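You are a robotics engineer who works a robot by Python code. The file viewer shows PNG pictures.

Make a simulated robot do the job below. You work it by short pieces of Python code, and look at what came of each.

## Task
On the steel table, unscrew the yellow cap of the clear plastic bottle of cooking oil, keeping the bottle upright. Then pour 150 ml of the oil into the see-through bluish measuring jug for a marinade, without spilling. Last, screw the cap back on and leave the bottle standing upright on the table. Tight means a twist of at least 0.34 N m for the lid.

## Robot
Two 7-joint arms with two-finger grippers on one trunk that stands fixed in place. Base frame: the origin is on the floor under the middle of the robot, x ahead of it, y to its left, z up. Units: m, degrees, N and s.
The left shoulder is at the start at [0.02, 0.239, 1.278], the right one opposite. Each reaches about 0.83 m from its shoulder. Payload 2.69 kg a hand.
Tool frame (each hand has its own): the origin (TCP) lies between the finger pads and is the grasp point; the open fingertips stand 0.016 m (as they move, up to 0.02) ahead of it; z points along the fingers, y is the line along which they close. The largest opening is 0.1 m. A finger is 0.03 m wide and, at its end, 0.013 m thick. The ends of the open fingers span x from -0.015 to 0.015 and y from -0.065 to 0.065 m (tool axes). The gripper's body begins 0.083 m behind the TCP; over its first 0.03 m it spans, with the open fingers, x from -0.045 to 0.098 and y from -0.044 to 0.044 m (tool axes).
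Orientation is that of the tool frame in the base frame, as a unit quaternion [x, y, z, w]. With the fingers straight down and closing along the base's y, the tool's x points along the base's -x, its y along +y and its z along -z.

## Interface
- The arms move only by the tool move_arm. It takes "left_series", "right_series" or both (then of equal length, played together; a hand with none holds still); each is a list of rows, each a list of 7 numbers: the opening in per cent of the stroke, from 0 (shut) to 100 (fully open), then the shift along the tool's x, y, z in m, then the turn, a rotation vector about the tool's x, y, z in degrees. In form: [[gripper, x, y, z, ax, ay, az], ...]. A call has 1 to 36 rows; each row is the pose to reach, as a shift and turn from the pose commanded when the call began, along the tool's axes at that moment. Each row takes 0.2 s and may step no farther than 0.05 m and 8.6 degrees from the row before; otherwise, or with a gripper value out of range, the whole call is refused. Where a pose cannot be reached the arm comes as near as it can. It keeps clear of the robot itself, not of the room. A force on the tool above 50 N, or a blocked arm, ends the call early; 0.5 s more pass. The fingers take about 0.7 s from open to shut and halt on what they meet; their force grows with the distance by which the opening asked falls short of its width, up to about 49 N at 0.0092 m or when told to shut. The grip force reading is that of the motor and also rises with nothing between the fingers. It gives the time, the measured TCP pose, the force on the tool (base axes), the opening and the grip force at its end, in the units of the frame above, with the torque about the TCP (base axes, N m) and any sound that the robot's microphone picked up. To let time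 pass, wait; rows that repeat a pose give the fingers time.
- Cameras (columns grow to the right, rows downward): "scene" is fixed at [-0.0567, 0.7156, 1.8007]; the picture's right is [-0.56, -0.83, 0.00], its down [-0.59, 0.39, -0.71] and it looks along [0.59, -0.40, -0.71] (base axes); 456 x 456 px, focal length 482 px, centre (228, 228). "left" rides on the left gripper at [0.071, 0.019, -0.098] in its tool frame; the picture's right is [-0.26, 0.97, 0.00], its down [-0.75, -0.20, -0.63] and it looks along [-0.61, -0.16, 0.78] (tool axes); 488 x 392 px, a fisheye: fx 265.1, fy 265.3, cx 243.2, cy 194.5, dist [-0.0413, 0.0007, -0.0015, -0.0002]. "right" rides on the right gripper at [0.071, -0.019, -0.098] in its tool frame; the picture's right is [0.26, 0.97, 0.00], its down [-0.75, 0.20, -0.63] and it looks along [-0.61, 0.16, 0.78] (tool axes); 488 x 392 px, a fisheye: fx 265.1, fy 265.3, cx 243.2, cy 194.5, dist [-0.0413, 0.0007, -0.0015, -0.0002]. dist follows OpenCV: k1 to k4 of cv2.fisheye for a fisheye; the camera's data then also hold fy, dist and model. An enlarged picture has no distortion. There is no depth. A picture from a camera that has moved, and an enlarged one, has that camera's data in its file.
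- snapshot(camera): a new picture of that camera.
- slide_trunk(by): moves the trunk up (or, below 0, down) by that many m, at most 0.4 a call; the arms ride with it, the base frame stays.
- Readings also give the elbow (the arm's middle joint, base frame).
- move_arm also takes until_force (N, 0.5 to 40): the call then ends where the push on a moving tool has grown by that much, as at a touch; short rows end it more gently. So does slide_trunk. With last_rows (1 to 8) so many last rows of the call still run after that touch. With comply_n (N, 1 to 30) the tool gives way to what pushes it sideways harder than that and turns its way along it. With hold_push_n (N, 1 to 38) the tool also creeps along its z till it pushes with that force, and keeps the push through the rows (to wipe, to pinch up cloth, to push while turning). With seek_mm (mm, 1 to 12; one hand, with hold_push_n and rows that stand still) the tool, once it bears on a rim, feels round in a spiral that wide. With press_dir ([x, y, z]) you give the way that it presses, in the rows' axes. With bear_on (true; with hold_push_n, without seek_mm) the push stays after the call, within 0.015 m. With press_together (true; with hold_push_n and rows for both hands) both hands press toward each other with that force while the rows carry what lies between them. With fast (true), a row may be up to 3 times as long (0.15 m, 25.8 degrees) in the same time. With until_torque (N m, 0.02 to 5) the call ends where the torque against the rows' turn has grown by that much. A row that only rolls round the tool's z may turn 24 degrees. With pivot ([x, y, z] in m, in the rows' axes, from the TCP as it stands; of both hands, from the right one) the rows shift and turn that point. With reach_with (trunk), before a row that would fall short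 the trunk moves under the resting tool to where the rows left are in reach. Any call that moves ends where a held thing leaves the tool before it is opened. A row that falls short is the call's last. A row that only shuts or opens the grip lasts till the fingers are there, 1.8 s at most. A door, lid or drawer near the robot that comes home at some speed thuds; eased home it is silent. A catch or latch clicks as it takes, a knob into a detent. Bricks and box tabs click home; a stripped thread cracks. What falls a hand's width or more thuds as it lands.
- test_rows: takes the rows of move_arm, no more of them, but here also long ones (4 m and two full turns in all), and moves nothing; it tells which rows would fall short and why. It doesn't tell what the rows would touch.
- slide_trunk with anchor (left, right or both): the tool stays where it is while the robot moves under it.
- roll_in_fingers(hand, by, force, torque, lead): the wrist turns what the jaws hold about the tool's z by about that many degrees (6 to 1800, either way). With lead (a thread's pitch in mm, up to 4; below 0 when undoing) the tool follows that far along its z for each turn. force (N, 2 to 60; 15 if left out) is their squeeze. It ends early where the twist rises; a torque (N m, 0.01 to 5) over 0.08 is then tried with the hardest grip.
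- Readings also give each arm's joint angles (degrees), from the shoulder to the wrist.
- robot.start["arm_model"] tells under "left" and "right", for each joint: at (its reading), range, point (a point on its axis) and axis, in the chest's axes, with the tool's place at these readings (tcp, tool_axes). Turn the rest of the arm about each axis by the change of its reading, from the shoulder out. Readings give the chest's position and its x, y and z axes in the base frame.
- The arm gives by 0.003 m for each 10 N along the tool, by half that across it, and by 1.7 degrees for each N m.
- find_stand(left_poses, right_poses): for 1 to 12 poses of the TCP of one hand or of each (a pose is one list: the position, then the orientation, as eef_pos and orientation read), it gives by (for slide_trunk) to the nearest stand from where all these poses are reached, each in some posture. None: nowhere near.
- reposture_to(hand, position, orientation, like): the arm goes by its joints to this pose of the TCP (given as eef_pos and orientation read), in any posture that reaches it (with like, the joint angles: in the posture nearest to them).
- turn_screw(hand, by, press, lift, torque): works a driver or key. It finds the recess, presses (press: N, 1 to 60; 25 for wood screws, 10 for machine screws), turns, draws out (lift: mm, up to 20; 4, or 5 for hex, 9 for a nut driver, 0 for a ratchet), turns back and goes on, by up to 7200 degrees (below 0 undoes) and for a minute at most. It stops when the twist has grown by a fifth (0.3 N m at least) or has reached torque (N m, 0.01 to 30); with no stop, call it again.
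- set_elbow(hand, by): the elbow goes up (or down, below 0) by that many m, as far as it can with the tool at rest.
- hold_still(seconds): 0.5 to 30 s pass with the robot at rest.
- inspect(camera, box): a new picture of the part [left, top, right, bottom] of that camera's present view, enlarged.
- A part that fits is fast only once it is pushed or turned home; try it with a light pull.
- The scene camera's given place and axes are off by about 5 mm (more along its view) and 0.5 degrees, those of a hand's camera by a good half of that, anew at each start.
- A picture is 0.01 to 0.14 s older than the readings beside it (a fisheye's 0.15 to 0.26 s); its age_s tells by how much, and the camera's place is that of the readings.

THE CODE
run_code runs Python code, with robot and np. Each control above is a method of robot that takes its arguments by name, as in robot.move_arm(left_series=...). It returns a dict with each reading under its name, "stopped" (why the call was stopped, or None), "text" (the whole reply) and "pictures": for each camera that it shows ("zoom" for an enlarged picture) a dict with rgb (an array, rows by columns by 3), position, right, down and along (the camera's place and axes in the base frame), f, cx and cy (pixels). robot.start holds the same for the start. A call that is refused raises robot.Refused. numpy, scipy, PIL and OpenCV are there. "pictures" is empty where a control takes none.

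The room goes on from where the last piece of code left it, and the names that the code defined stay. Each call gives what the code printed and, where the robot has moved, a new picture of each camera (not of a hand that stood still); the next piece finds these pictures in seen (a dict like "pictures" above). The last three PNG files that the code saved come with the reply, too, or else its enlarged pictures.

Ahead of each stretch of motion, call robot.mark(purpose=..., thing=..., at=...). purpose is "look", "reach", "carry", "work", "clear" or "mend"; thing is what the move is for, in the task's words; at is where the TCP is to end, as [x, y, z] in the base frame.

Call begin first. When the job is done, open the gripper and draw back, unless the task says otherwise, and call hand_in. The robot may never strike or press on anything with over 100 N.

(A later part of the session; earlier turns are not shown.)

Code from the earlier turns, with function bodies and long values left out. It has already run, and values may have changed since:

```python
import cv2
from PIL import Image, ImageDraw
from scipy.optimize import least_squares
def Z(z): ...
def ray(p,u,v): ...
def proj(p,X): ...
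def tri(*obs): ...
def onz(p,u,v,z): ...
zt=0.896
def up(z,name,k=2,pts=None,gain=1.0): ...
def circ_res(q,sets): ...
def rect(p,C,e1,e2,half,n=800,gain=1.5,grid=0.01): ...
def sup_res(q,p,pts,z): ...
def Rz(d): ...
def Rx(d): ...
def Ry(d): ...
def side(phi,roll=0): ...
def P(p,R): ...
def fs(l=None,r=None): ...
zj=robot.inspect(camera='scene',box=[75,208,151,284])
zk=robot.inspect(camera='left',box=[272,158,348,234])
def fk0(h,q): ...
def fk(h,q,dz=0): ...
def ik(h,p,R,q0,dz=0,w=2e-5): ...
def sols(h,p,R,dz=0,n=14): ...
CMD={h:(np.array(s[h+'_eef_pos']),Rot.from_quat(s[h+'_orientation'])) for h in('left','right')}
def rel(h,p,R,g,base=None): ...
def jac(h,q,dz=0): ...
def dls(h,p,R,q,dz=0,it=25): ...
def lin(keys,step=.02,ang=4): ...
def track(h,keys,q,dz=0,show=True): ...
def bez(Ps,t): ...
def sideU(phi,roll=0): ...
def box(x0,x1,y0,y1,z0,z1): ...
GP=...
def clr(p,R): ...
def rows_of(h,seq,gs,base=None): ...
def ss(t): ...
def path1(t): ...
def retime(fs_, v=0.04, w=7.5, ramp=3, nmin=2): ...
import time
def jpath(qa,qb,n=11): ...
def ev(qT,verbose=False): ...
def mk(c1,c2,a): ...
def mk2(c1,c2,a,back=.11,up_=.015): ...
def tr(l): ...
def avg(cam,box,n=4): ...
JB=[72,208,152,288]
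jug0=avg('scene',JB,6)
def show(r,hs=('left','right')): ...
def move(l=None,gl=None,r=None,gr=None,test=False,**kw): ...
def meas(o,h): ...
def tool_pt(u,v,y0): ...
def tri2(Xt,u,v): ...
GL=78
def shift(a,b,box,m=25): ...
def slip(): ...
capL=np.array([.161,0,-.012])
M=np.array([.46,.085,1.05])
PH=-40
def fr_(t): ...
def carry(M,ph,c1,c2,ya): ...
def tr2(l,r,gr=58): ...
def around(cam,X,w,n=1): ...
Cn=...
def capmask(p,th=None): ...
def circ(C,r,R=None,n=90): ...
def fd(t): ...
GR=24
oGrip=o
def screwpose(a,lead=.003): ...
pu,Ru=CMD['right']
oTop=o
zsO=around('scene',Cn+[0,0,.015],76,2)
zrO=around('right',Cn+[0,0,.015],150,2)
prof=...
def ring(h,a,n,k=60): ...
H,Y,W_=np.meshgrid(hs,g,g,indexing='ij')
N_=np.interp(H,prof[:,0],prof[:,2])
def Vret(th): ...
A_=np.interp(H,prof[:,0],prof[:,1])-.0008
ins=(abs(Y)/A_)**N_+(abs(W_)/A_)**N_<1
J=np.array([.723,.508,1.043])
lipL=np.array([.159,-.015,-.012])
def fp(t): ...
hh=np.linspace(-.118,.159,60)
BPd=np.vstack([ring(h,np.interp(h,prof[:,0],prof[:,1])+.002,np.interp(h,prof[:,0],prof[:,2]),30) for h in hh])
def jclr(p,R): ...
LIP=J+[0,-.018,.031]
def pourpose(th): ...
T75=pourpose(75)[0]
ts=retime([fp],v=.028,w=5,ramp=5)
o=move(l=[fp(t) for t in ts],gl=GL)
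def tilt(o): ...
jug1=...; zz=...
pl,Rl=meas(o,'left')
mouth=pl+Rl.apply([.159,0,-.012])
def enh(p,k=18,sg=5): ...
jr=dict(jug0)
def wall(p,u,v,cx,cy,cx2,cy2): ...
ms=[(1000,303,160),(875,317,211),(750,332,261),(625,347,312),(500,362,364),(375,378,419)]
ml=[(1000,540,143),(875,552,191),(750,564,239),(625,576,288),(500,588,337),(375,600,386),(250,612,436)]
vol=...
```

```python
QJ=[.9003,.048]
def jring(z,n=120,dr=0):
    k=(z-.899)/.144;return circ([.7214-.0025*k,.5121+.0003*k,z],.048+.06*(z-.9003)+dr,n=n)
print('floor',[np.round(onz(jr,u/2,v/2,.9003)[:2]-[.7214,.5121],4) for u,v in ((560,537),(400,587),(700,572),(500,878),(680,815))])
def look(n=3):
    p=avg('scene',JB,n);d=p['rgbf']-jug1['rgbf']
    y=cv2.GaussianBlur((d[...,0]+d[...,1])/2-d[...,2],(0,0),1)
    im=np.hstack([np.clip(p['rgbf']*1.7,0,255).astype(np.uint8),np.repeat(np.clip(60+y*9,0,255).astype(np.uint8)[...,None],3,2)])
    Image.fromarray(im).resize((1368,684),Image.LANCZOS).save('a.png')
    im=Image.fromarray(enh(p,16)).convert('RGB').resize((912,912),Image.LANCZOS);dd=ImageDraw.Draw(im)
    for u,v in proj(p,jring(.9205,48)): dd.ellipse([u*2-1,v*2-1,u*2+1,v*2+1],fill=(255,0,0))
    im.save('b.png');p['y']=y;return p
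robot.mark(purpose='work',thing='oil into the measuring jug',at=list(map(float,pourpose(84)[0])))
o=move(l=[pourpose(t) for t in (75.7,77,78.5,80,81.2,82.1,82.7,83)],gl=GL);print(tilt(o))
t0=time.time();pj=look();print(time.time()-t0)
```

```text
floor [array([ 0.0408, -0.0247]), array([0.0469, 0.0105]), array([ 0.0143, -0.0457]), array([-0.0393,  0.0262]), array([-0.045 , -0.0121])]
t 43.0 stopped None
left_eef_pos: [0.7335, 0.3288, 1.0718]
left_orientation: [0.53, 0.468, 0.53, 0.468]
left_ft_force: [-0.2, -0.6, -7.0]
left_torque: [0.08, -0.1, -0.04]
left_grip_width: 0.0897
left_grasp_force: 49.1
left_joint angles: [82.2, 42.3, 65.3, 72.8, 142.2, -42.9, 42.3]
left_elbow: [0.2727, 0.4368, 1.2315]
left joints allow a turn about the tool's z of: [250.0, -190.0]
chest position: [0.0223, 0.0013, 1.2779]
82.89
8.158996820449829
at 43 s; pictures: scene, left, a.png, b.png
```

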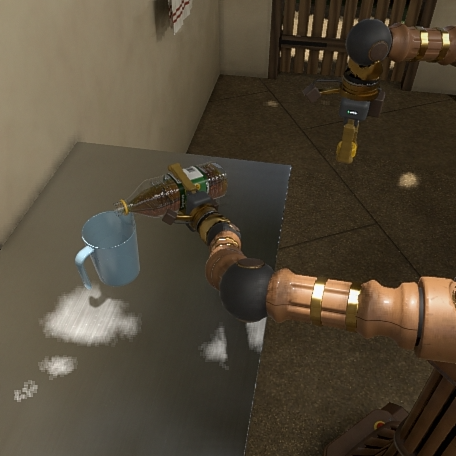

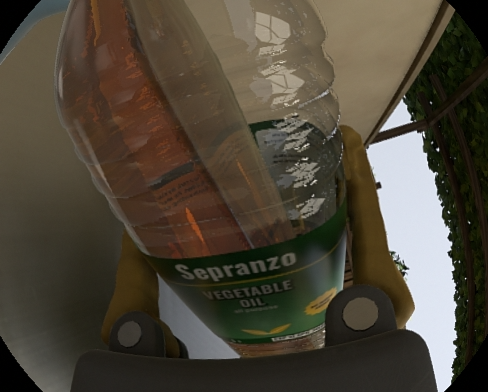

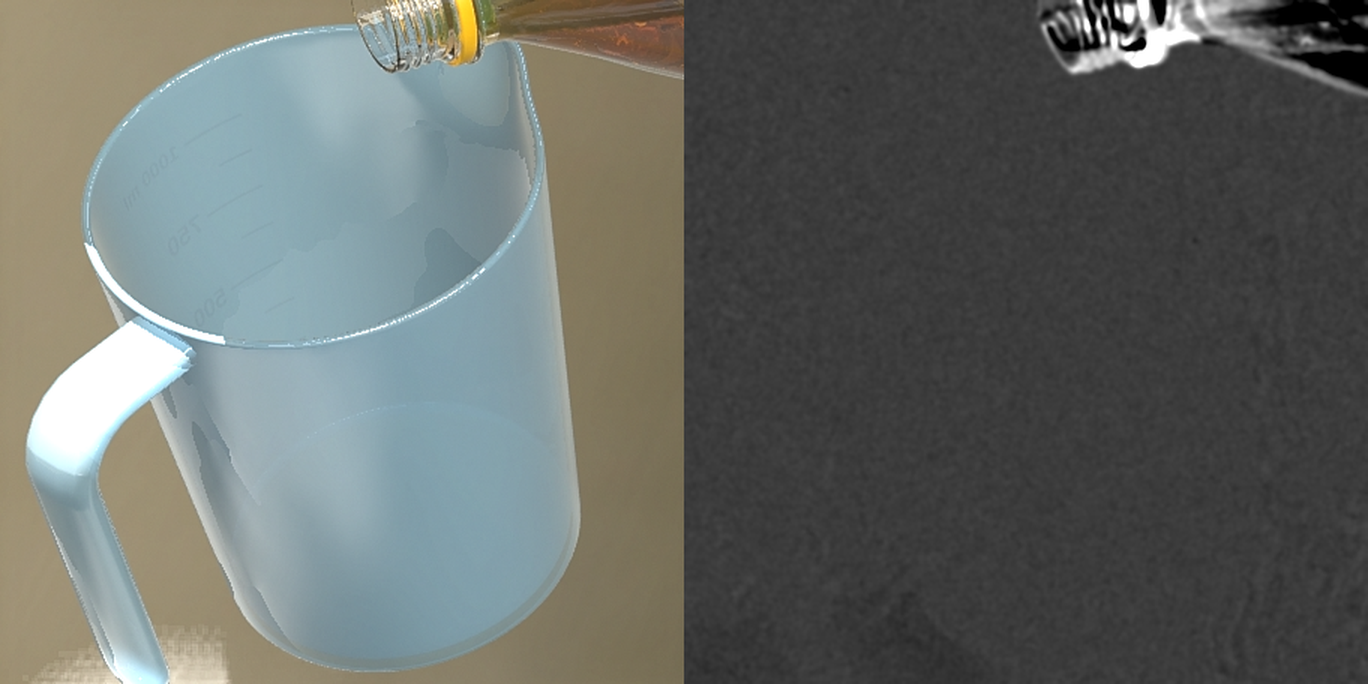

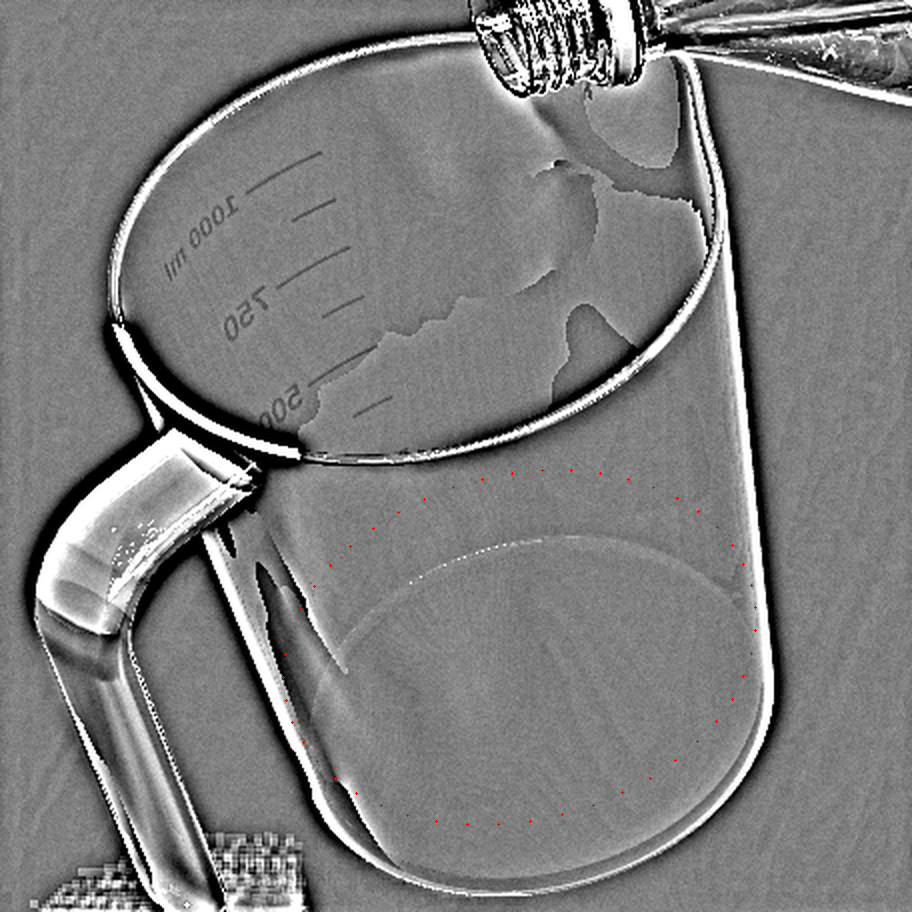

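```python
pl,Rl=meas(o,'left');L83=seen['left']
zn=avg('scene',[105,165,181,241],2);up(zn,'a.png',gain=1.9)
zl=avg('left',[60,0,340,280],1)
Image.fromarray(rect(zl,pl+Rl.apply([.05,0,-.012-.039]),[0,-1,0],[0,0,-1],.05,n=1000,gain=1.7)).save('b.png')
print('plane centre z',(pl+Rl.apply([.05,0,-.051]))[2],'lip z',(pl+Rl.apply([.159,-.014,-.012]))[2],'cam z',zl['position'][2])
```

```text
plane centre z 1.0779885406581802 lip z 1.0775872076555637 cam z 1.1002
at 47 s; pictures: a.png, b.png
```

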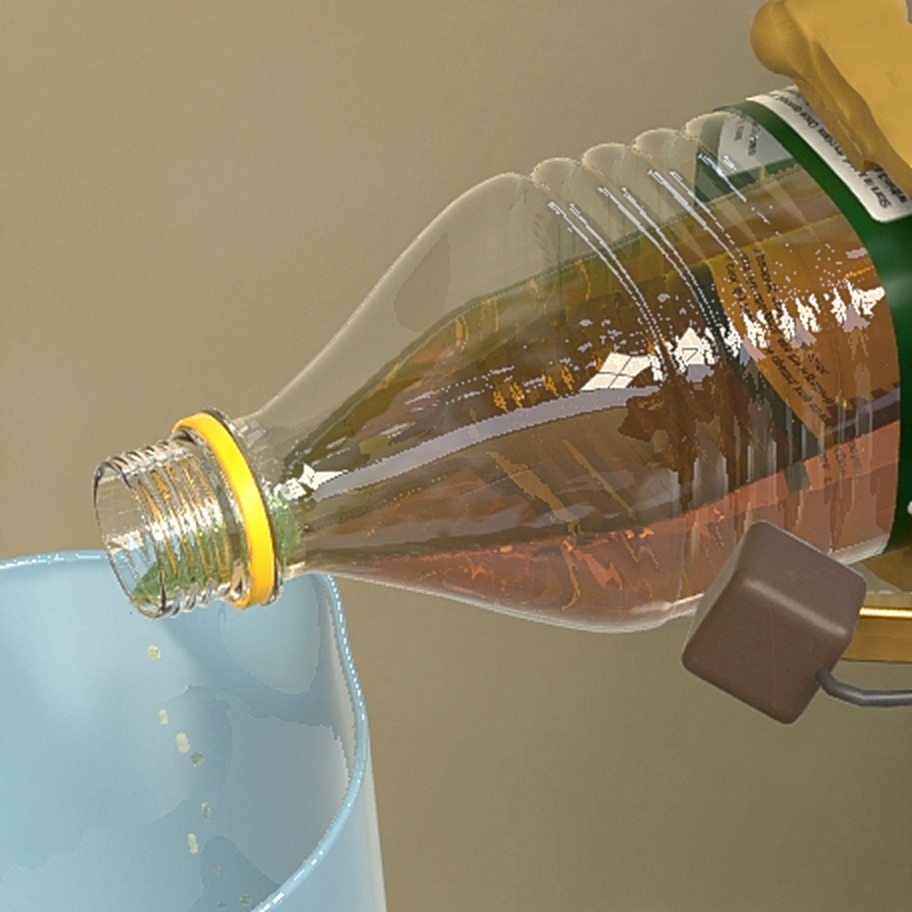

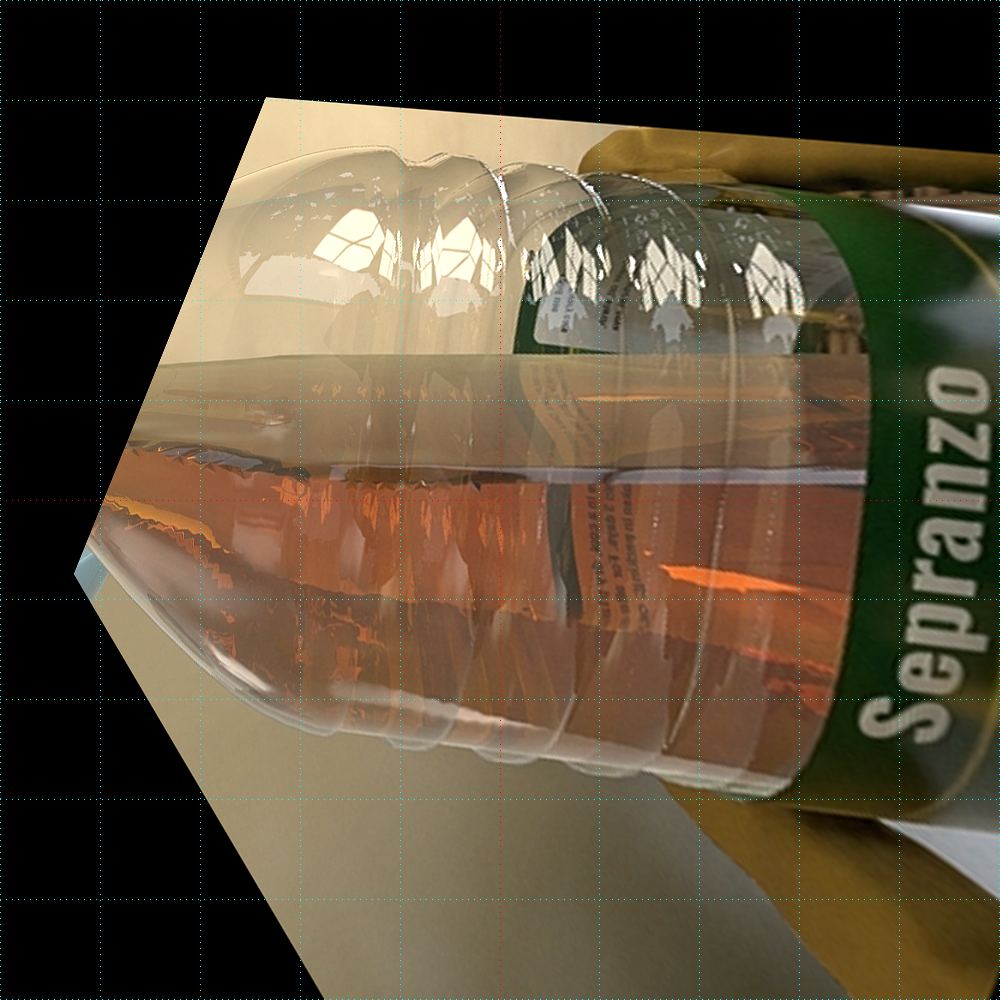

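```python
o=move(l=[pourpose(t) for t in (83.3,83.8,84.3,84.7,85)],gl=GL);print(tilt(o))
w=robot.hold_still(seconds=1.5);print(w['time'],w['left_mean force'],tilt(w))
pj=look(2)
zn=avg('scene',[70,185,180,295],1);up(zn,'c.png',gain=1.7)
```

```text
t 51.4 stopped None
left_eef_pos: [0.7327, 0.3297, 1.0766]
left_orientation: [0.52, 0.478, 0.522, 0.477]
left_ft_force: [0.9, 0.0, -7.5]
left_torque: [0.04, -0.13, 0.0]
left_grip_width: 0.0897
left_grasp_force: 48.5
left_joint angles: [82.3, 42.7, 65.9, 73.5, 142.7, -42.9, 43.2]
left_elbow: [0.2719, 0.4385, 1.2324]
left joints allow a turn about the tool's z of: [260.0, -190.0]
chest position: [0.0224, 0.0013, 1.2779]
85.01
52.9 [-0.14, 0.1, -6.95] 84.96
at 54 s; pictures: scene, left, a.png, b.png, c.png
```

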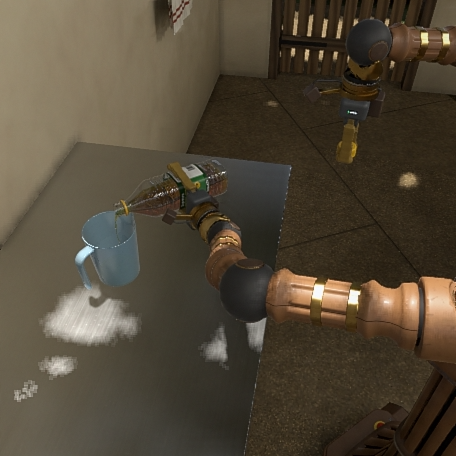

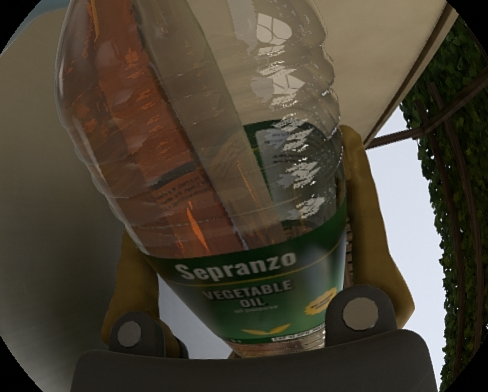

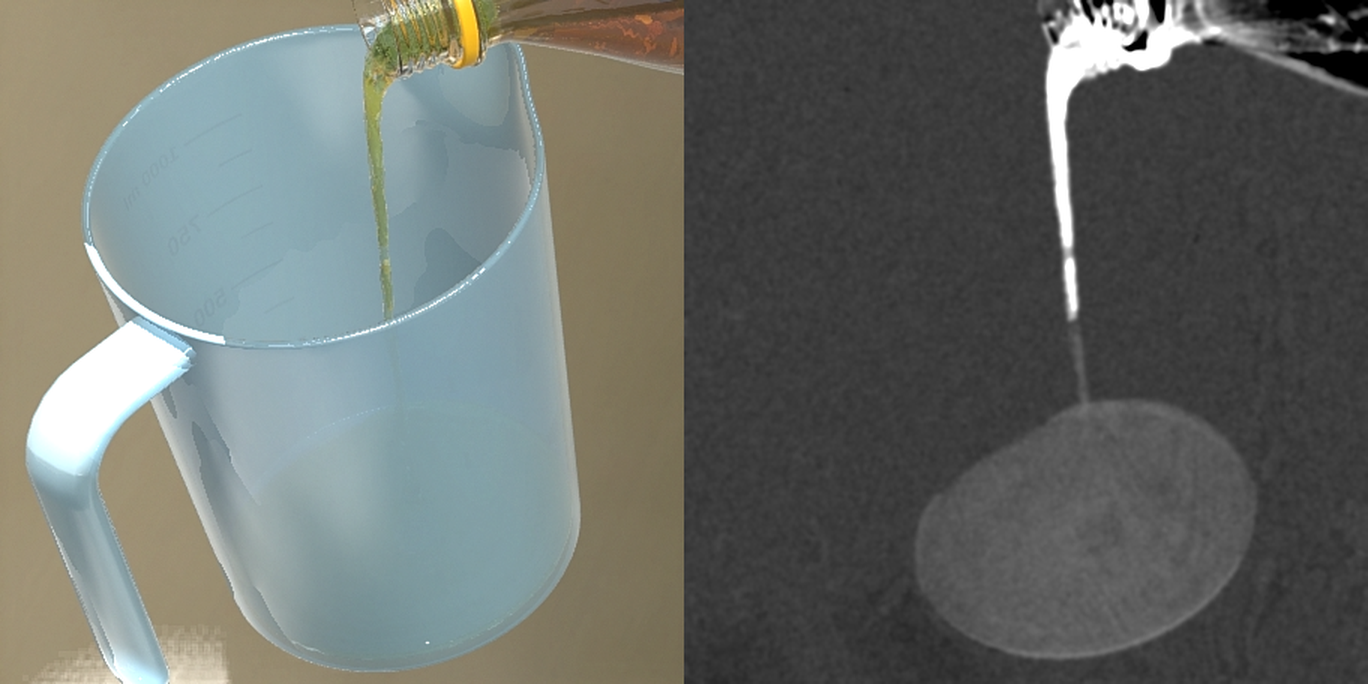

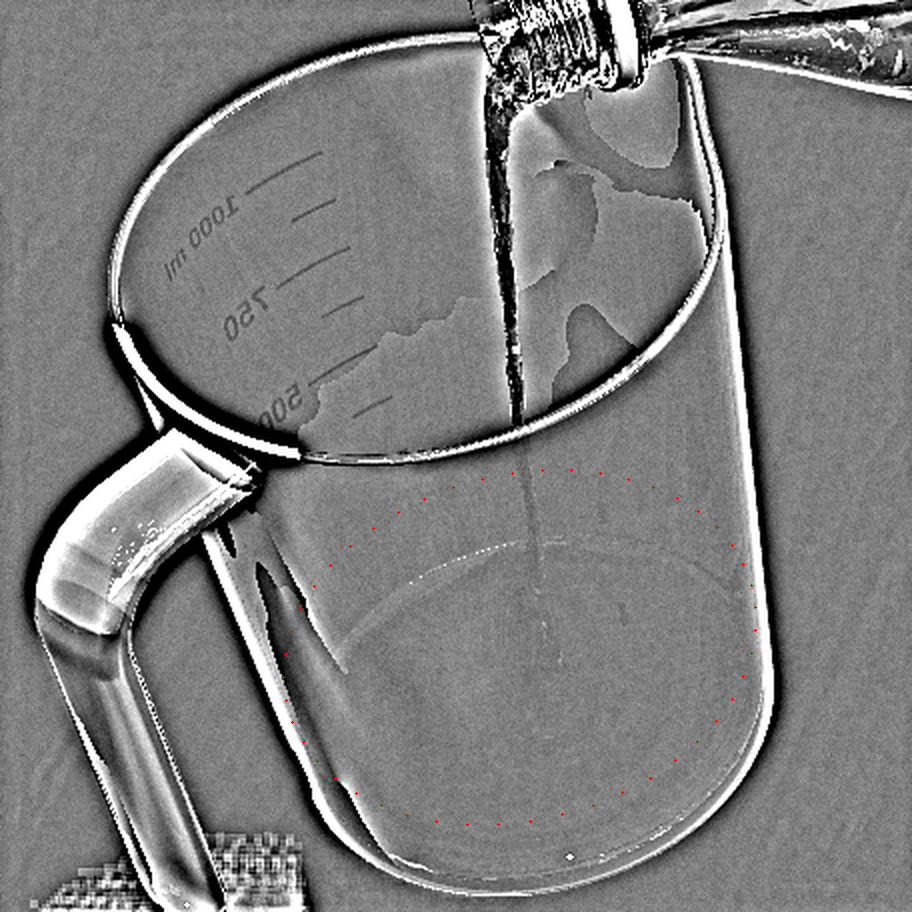

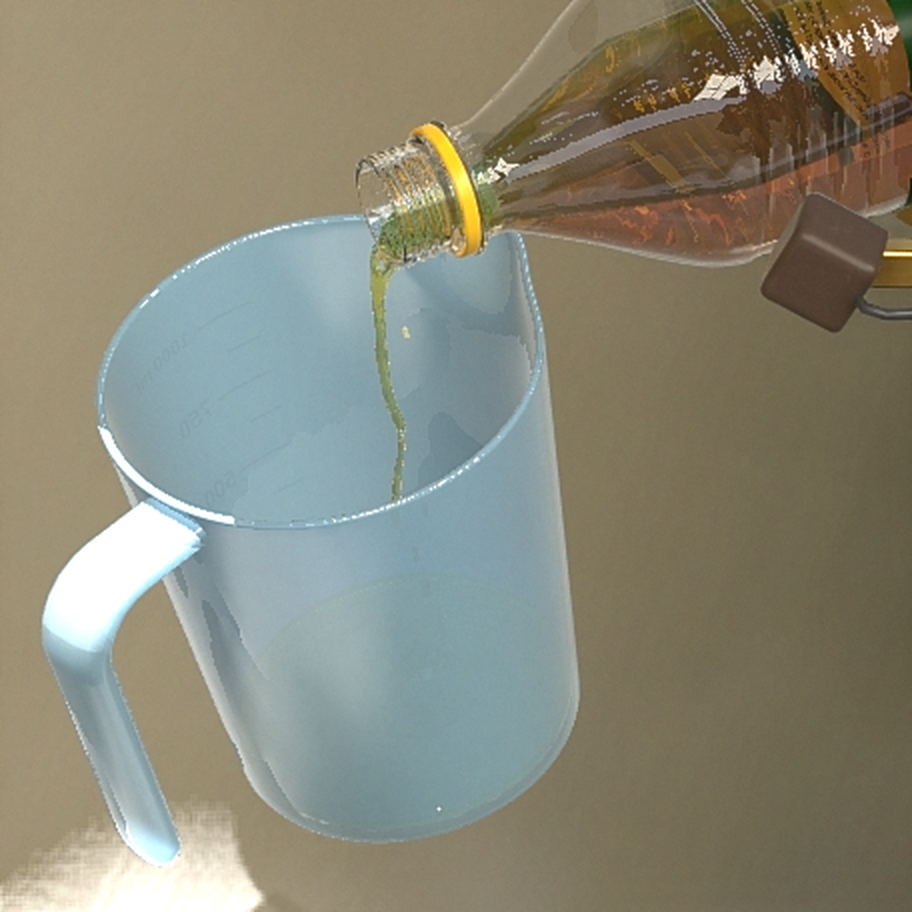

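```python
from scipy.ndimage import map_coordinates
ZS=np.arange(.897,.935,.0001)
ang=np.radians(np.linspace(-75,20,80))
def arc(z,ang):
    k=(z-.899)/.144;r=.048+.06*(z-.9003);return np.c_[.7214-.0025*k+r*np.cos(ang),.5121+.0003*k+r*np.sin(ang),z+0*ang]
UV=np.array([proj(jug1,arc(z,ang)) for z in ZS])-.5
def level(p):
    d=p['rgbf']-jug1['rgbf'];y=cv2.GaussianBlur((d[...,0]+d[...,1])/2-d[...,2],(0,0),1)
    pr_=np.median(map_coordinates(y,[UV[...,1],UV[...,0]],order=1),1)
    from scipy.ndimage import gaussian_filter1d
    g=-gaussian_filter1d(pr_,6,order=1);z=ZS[g.argmax()];return round(z,4),round(vol(z,QJ),1)
print('before',level(pj))
o=move(l=[pourpose(t) for t in (85.3,85.7,86)],gl=GL);print(tilt(o))
log=[]
for i in range(2):
    w=robot.hold_still(seconds=1.5);pj=avg('scene',JB,1);log.append((w['time'],tilt(w),w['left_mean force'][2],level(pj)));print(log[-1])
    if log[-1][3][1]>90:break
pj=look(1);print(level(pj))
```

```text
before (np.float64(0.9011), np.float64(5.8))
t 57.7 stopped None
left_eef_pos: [0.7341, 0.3299, 1.0787]
left_orientation: [0.519, 0.48, 0.517, 0.483]
left_ft_force: [-0.1, 0.5, -6.5]
left_torque: [0.04, -0.13, -0.01]
left_grip_width: 0.0897
left_grasp_force: 48.8
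left_joint angles: [82.4, 42.9, 66.2, 73.6, 142.4, -42.3, 44.2]
left_elbow: [0.2714, 0.4394, 1.233]
left joints allow a turn about the tool's z of: [260.0, -190.0]
chest position: [0.0223, 0.0013, 1.2779]
85.82
(59.2, 85.87, -6.66, (np.float64(0.9084), np.float64(59.2)))
(60.8, 85.87, -6.32, (np.float64(0.91), np.float64(71.1)))
(np.float64(0.9102), np.float64(72.5))
at 61 s; pictures: scene, a.png, b.png
```

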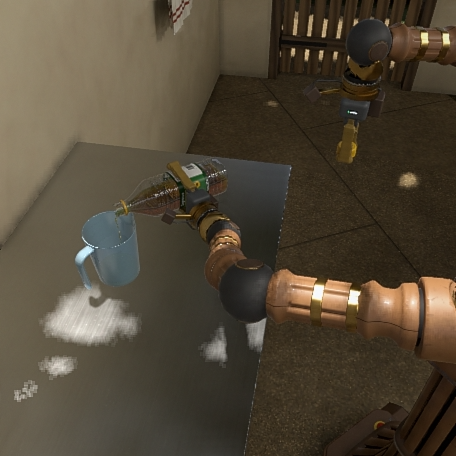

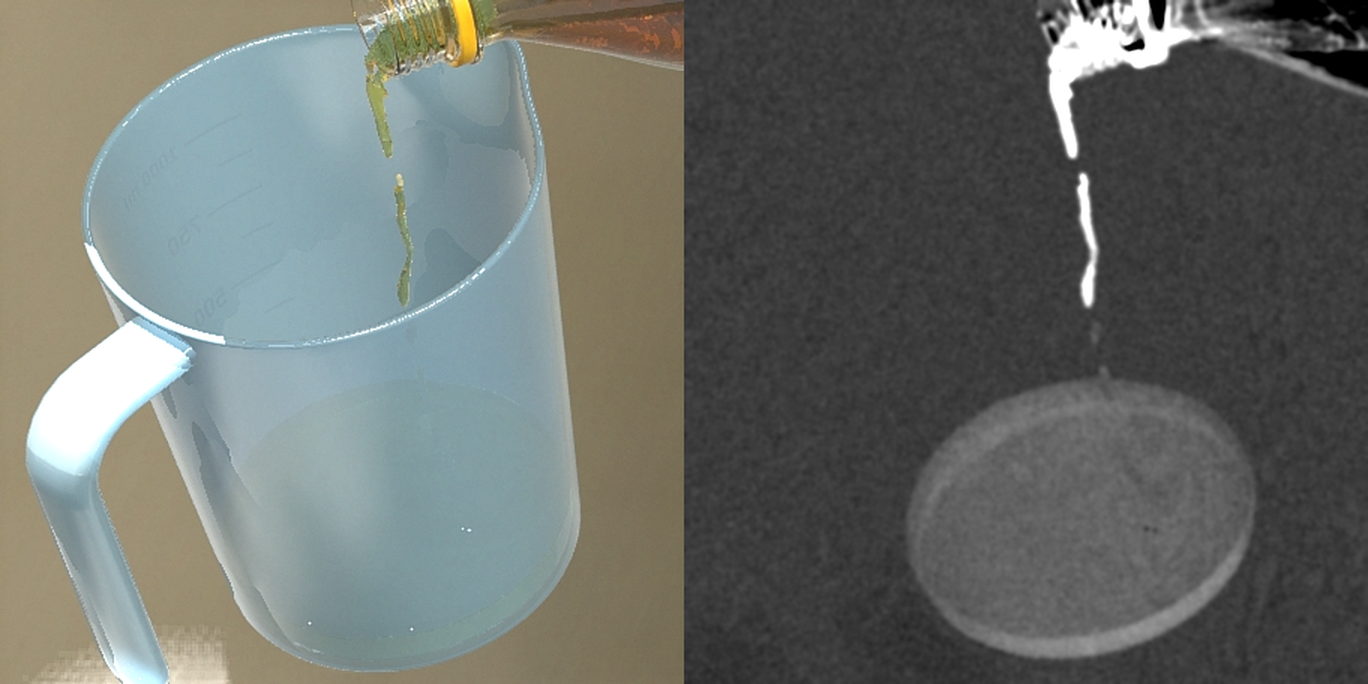

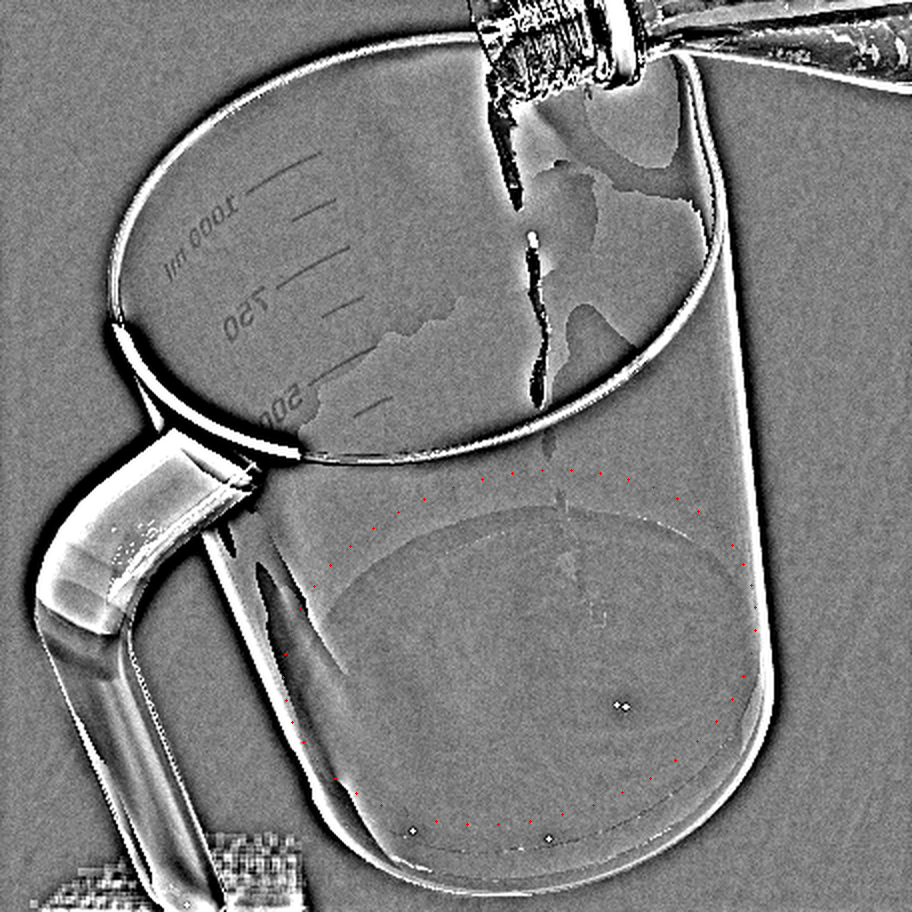

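```python
o=move(l=[pourpose(t) for t in (86.3,86.7,87)],gl=GL);print(tilt(o))
back=[pourpose(t) for t in (86,84.5,82.8,81,79.5,78.5,78)];rb=rows_of('left',back,GL)
dt=1.0
for i in range(20):
    w=robot.hold_still(seconds=dt);pj=avg('scene',JB,1);z_,V=level(pj);log.append((w['time'],tilt(w),w['left_mean force'][2],(z_,V)));print(log[-1])
    if V>=142 or (w['left_mean force'][2]>-5.5 and dt>=1):break
    dt=float(np.clip((144-V)/9,.5,2.5))
o=robot.move_arm(left_series=rb);CMD['left']=back[-1];show(o,['left'])
w1=robot.hold_still(seconds=2);print(w1['left_mean force'])
pj=look(4);print(level(pj))
zn=avg('scene',[60,170,200,310],1);up(zn,'c.png',gain=1.7)
```

```text
t 65.2 stopped None
left_eef_pos: [0.7331, 0.3304, 1.0802]
left_orientation: [0.515, 0.485, 0.512, 0.487]
left_ft_force: [0.5, 0.9, -5.4]
left_torque: [0.1, -0.1, 0.0]
left_grip_width: 0.0897
left_grasp_force: 48.6
left_joint angles: [82.5, 43.2, 66.6, 73.9, 142.7, -42.2, 44.8]
left_elbow: [0.2693, 0.4425, 1.2337]
left joints allow a turn about the tool's z of: [260.0, -190.0]
chest position: [0.0222, 0.0012, 1.2779]
86.85
(66.2, 86.85, -5.78, (np.float64(0.9149), np.float64(107.6)))
(68.7, 86.85, -6.09, (np.float64(0.9174), np.float64(126.4)))
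(70.8, 86.85, -5.8, (np.float64(0.919), np.float64(138.5)))
(71.4, 86.85, -5.92, (np.float64(0.9197), np.float64(143.9)))
t 73.4 stopped None
left_eef_pos: [0.7316, 0.3321, 1.0643]
left_orientation: [0.549, 0.444, 0.551, 0.444]
left_ft_force: [0.3, -0.3, -5.4]
left_torque: [0.17, -0.07, -0.02]
left_grip_width: 0.0897
left_grasp_force: 48.9
left_joint angles: [81.9, 41.6, 63.8, 71.7, 141.0, -43.9, 39.6]
left_elbow: [0.2748, 0.434, 1.2268]
left joints allow a turn about the tool's z of: [250.0, -190.0]
chest position: [0.0222, 0.0012, 1.2779]
[-0.12, -0.16, -5.76]
(np.float64(0.9207), np.float64(151.5))
at 75 s; pictures: scene, left, a.png, b.png, c.png
```

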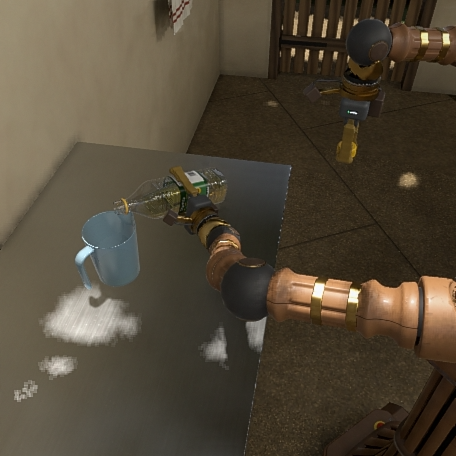

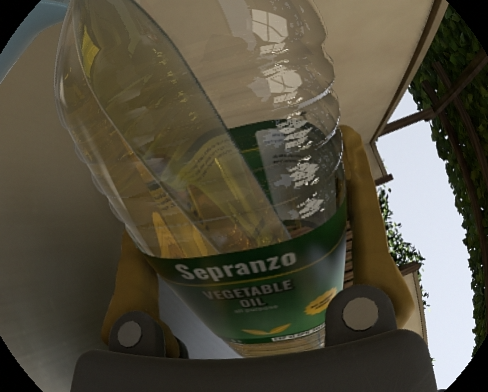

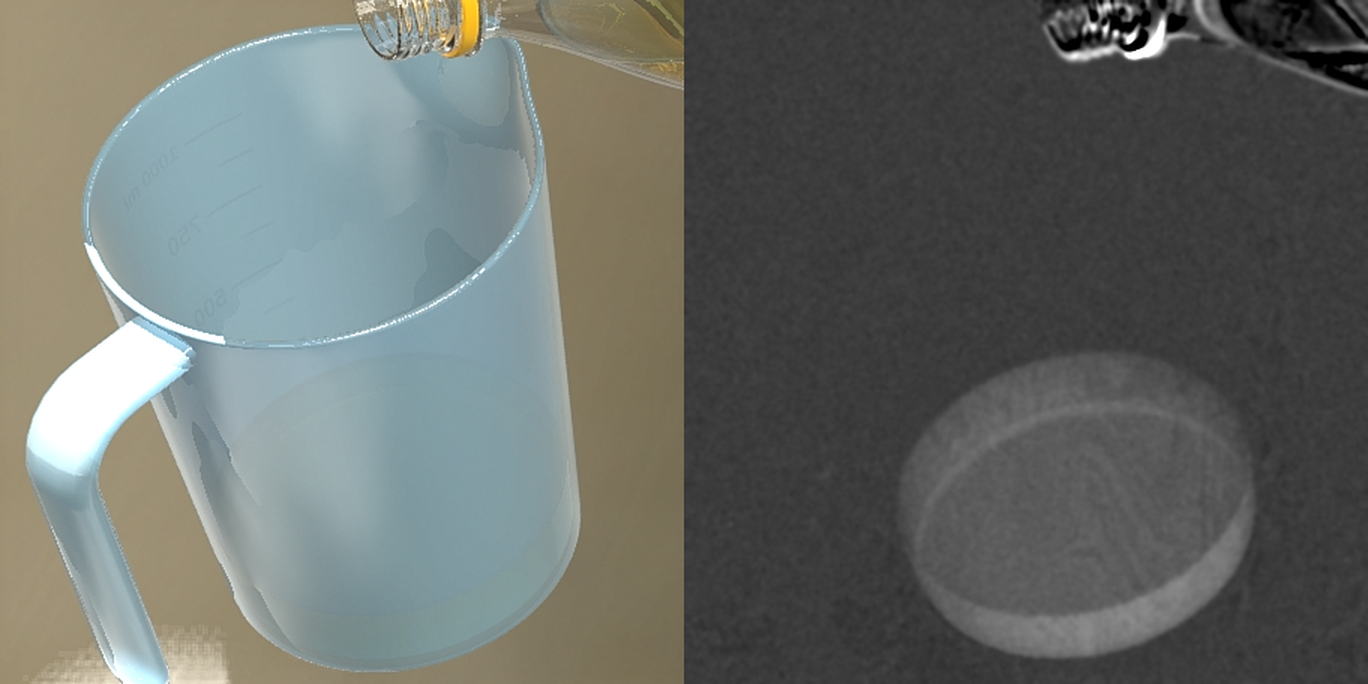

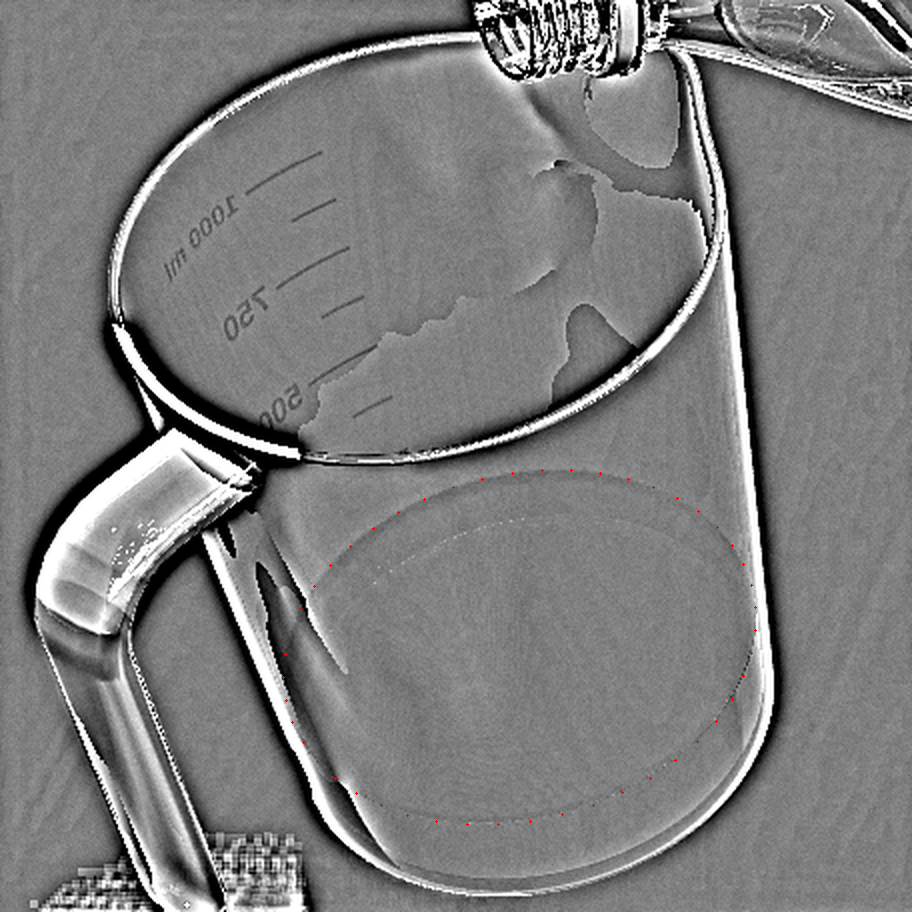

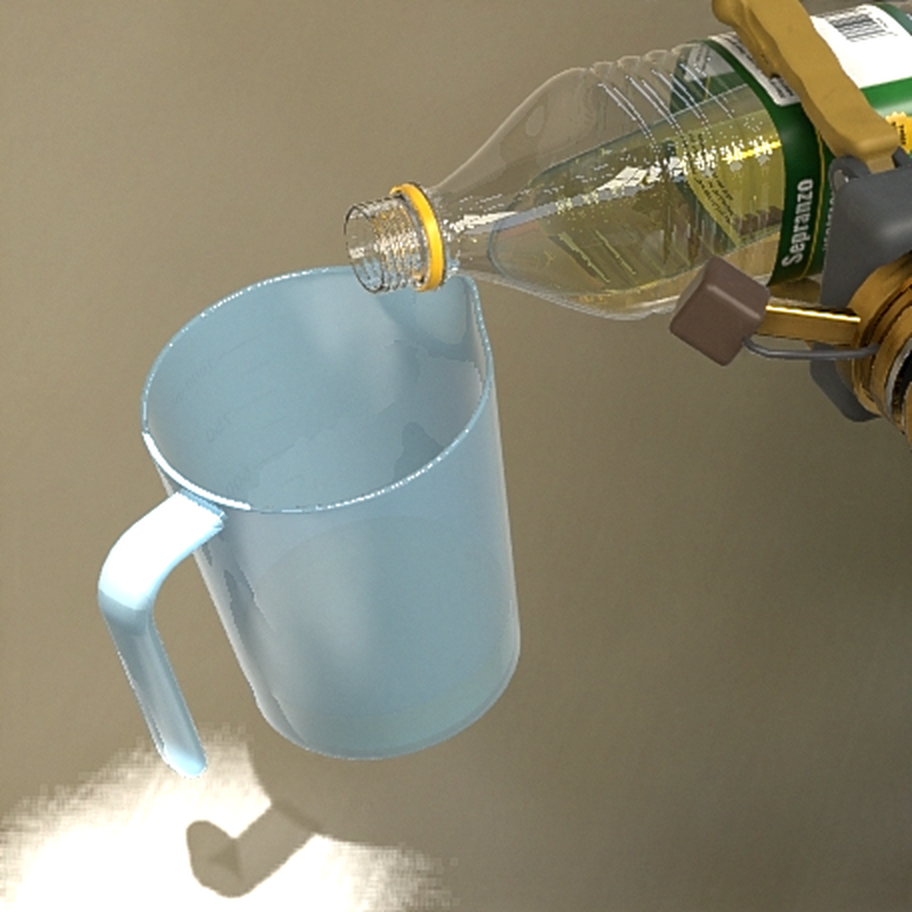

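```python
T78=pourpose(78)[0]
def fb_(t):
    t=1-t;u=1-(1-t)**1.8
    return bez([M,[.56,.16,1.05],[.68,.29,1.06],T78],u),sideU(PH*(1-u),78*ss((t-.15)/.85*.8)/ss(.8))
ts=retime([fb_],v=.03,w=6,ramp=4)
print(min(jclr(*fb_(t))[0] for t in ts))
robot.mark(purpose='carry',thing='clear plastic bottle of cooking oil',at=list(map(float,M)))
o=move(l=[fb_(t) for t in ts],gl=GL)
if o:
    show(o,['right']);Lup2=slip()
    zsO2=around('scene',Cn+[0,0,.015],76,2);zrO2=around('right',Cn+[0,0,.015],150,2)
    print([(z['cx'],z['cy'],z['f']) for z in (zsO,zsO2,zrO,zrO2)])
    print('scene neck',shift(zsO,zsO2,(135,270,260,370)),'scene cap',shift(zsO,zsO2,(160,110,295,245)),'right neck',shift(zrO,zrO2,(160,95,320,190)),'right cap',shift(zrO,zrO2,(140,280,360,460)))
    up(zsO2,'a.png',gain=1.7);up(zrO2,'b.png',gain=1.7)
```

```text
0.010645076188814342
t 81.5 stopped None
left_eef_pos: [0.4584, 0.0844, 1.0514]
left_orientation: [0.666, -0.238, 0.664, 0.242]
left_ft_force: [0.8, -0.6, -5.4]
left_torque: [-0.04, -0.07, 0.02]
left_grip_width: 0.0897
left_grasp_force: 49.0
left_joint angles: [94.1, 37.6, 35.1, 124.0, 123.5, -68.1, -42.1]
left_elbow: [0.2872, 0.4202, 1.2747]
left joints allow a turn about the tool's z of: [170.0, -290.0]
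chest position: [0.0219, 0.001, 1.2779]
t 81.5 stopped None
right_eef_pos: [0.4494, 0.0908, 1.2599]
right_orientation: [0.954, 0.301, -0.001, 0.003]
right_ft_force: [-0.1, 0.2, -0.9]
right_torque: [-0.02, 0.02, 0.0]
right_grip_width: 0.036
right_grasp_force: 49.3
right_joint angles: [114.9, -5.8, 91.5, 64.2, -68.1, -99.6, -143.0]
right_elbow: [0.3094, -0.1772, 1.4119]
left joints allow a turn about the tool's z of: [170.0, -290.0]
chest position: [0.0219, 0.001, 1.2779]
slip px (np.float64(0.05), np.float64(-0.38), 0.9) (np.float64(0.24), np.float64(0.32), 0.8)
[(-486.0, 642.0, 2889.1), (-486.0, 642.0, 2889.1), (248.1, 408.4, 762.2), (248.1, 408.4, 762.2)]
scene neck (np.float64(-3.27), np.float64(1.89), 0.9) scene cap (np.float64(0.14), np.float64(0.13), 0.99) right neck (np.float64(0.82), np.float64(-5.99), 0.87) right cap (np.float64(-0.01), np.float64(0.01), 1.0)
at 82 s; pictures: scene, left, a.png, b.png
```

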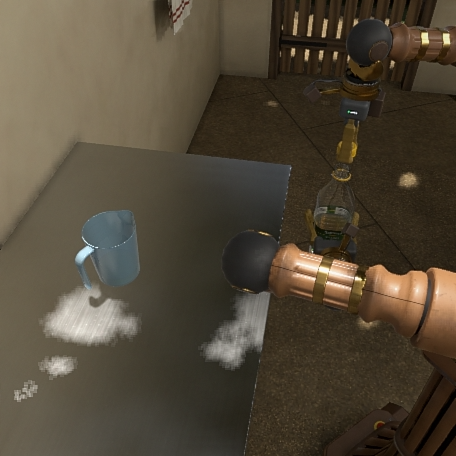

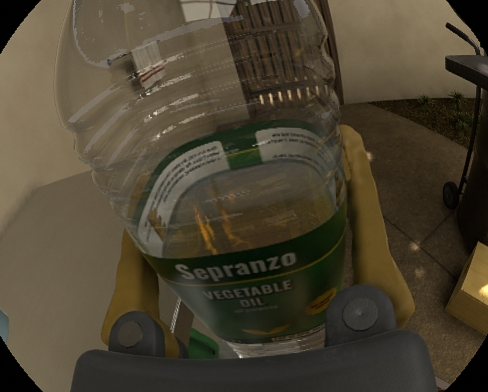

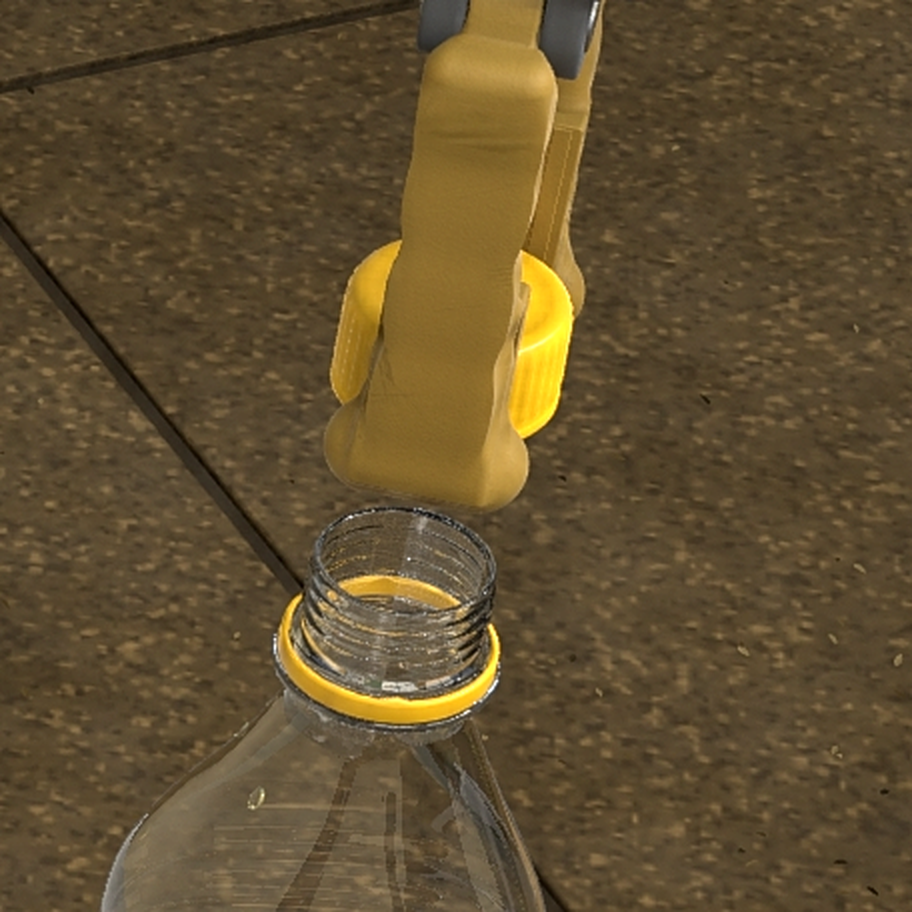

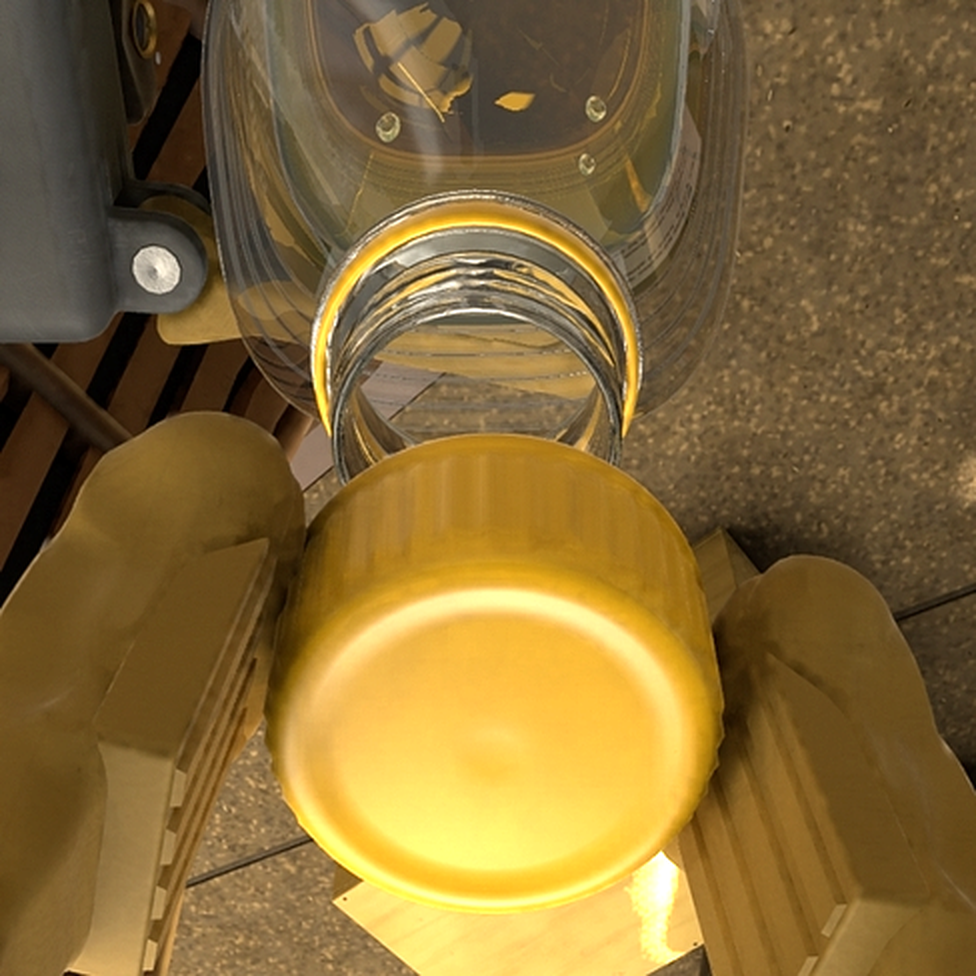

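```python
pr,Rr=meas(o,'right');p0=CMD['right'][0].copy();tg=np.array([.4484,.0924,1.2315]);p1=p0+tg-pr
robot.mark(purpose='carry',thing='yellow cap',at=[.4484,.0924,1.214])
o=move(r=[(p0+(p1-p0)*t,Ru) for t in (.12,.38,.66,.88,1)],gr=GR);show(o,['left'])
zs7=around('scene',Cn,76,1);zr7=around('right',Cn+[0,0,.005],140,1)
pr,Rr=meas(o,'right');pl,Rl=meas(o,'left')
for nm,oo in (('grip',oGrip),('top',oTop),('now',o)):
    a,Ra=meas(oo,'right');b,Rb=meas(oo,'left');print(nm,a-(b+Rb.apply(capL)),np.degrees(np.arccos(-Ra.apply([0,0,1])@Rb.apply([1,0,0]))))
```

```text
t 83.0 stopped None
right_eef_pos: [0.4467, 0.093, 1.231]
right_orientation: [0.954, 0.301, -0.001, 0.003]
right_ft_force: [0.0, -0.1, -0.5]
right_torque: [0.0, -0.03, 0.01]
right_grip_width: 0.036
right_grasp_force: 48.7
right_joint angles: [112.9, -5.0, 89.5, 67.9, -68.9, -96.3, -141.2]
right_elbow: [0.3121, -0.1799, 1.4023]
right joints allow a turn about the tool's z of: [330.0, -20.0]
chest position: [0.0215, 0.0002, 1.277]
t 83.0 stopped None
left_eef_pos: [0.4584, 0.0844, 1.0513]
left_orientation: [0.666, -0.238, 0.664, 0.242]
left_ft_force: [-0.4, 0.5, -5.3]
left_torque: [-0.08, -0.04, 0.0]
left_grip_width: 0.0897
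left_grasp_force: 49.3
left_joint angles: [94.1, 37.6, 35.1, 124.0, 123.6, -68.1, -42.1]
left_elbow: [0.2872, 0.4202, 1.2747]
right joints allow a turn about the tool's z of: [330.0, -20.0]
chest position: [0.0215, 0.0002, 1.277]
grip [-0.0001  0.0002 -0.0011] 0.3787128370655885
top [-0.0011  0.0005  0.002 ] 0.34921036514407044
now [-0.0032  0.0002  0.0187] 0.28015492485348525
at 83 s; pictures: scene, right, left, 356_zoom.png, 358_zoom.png
```

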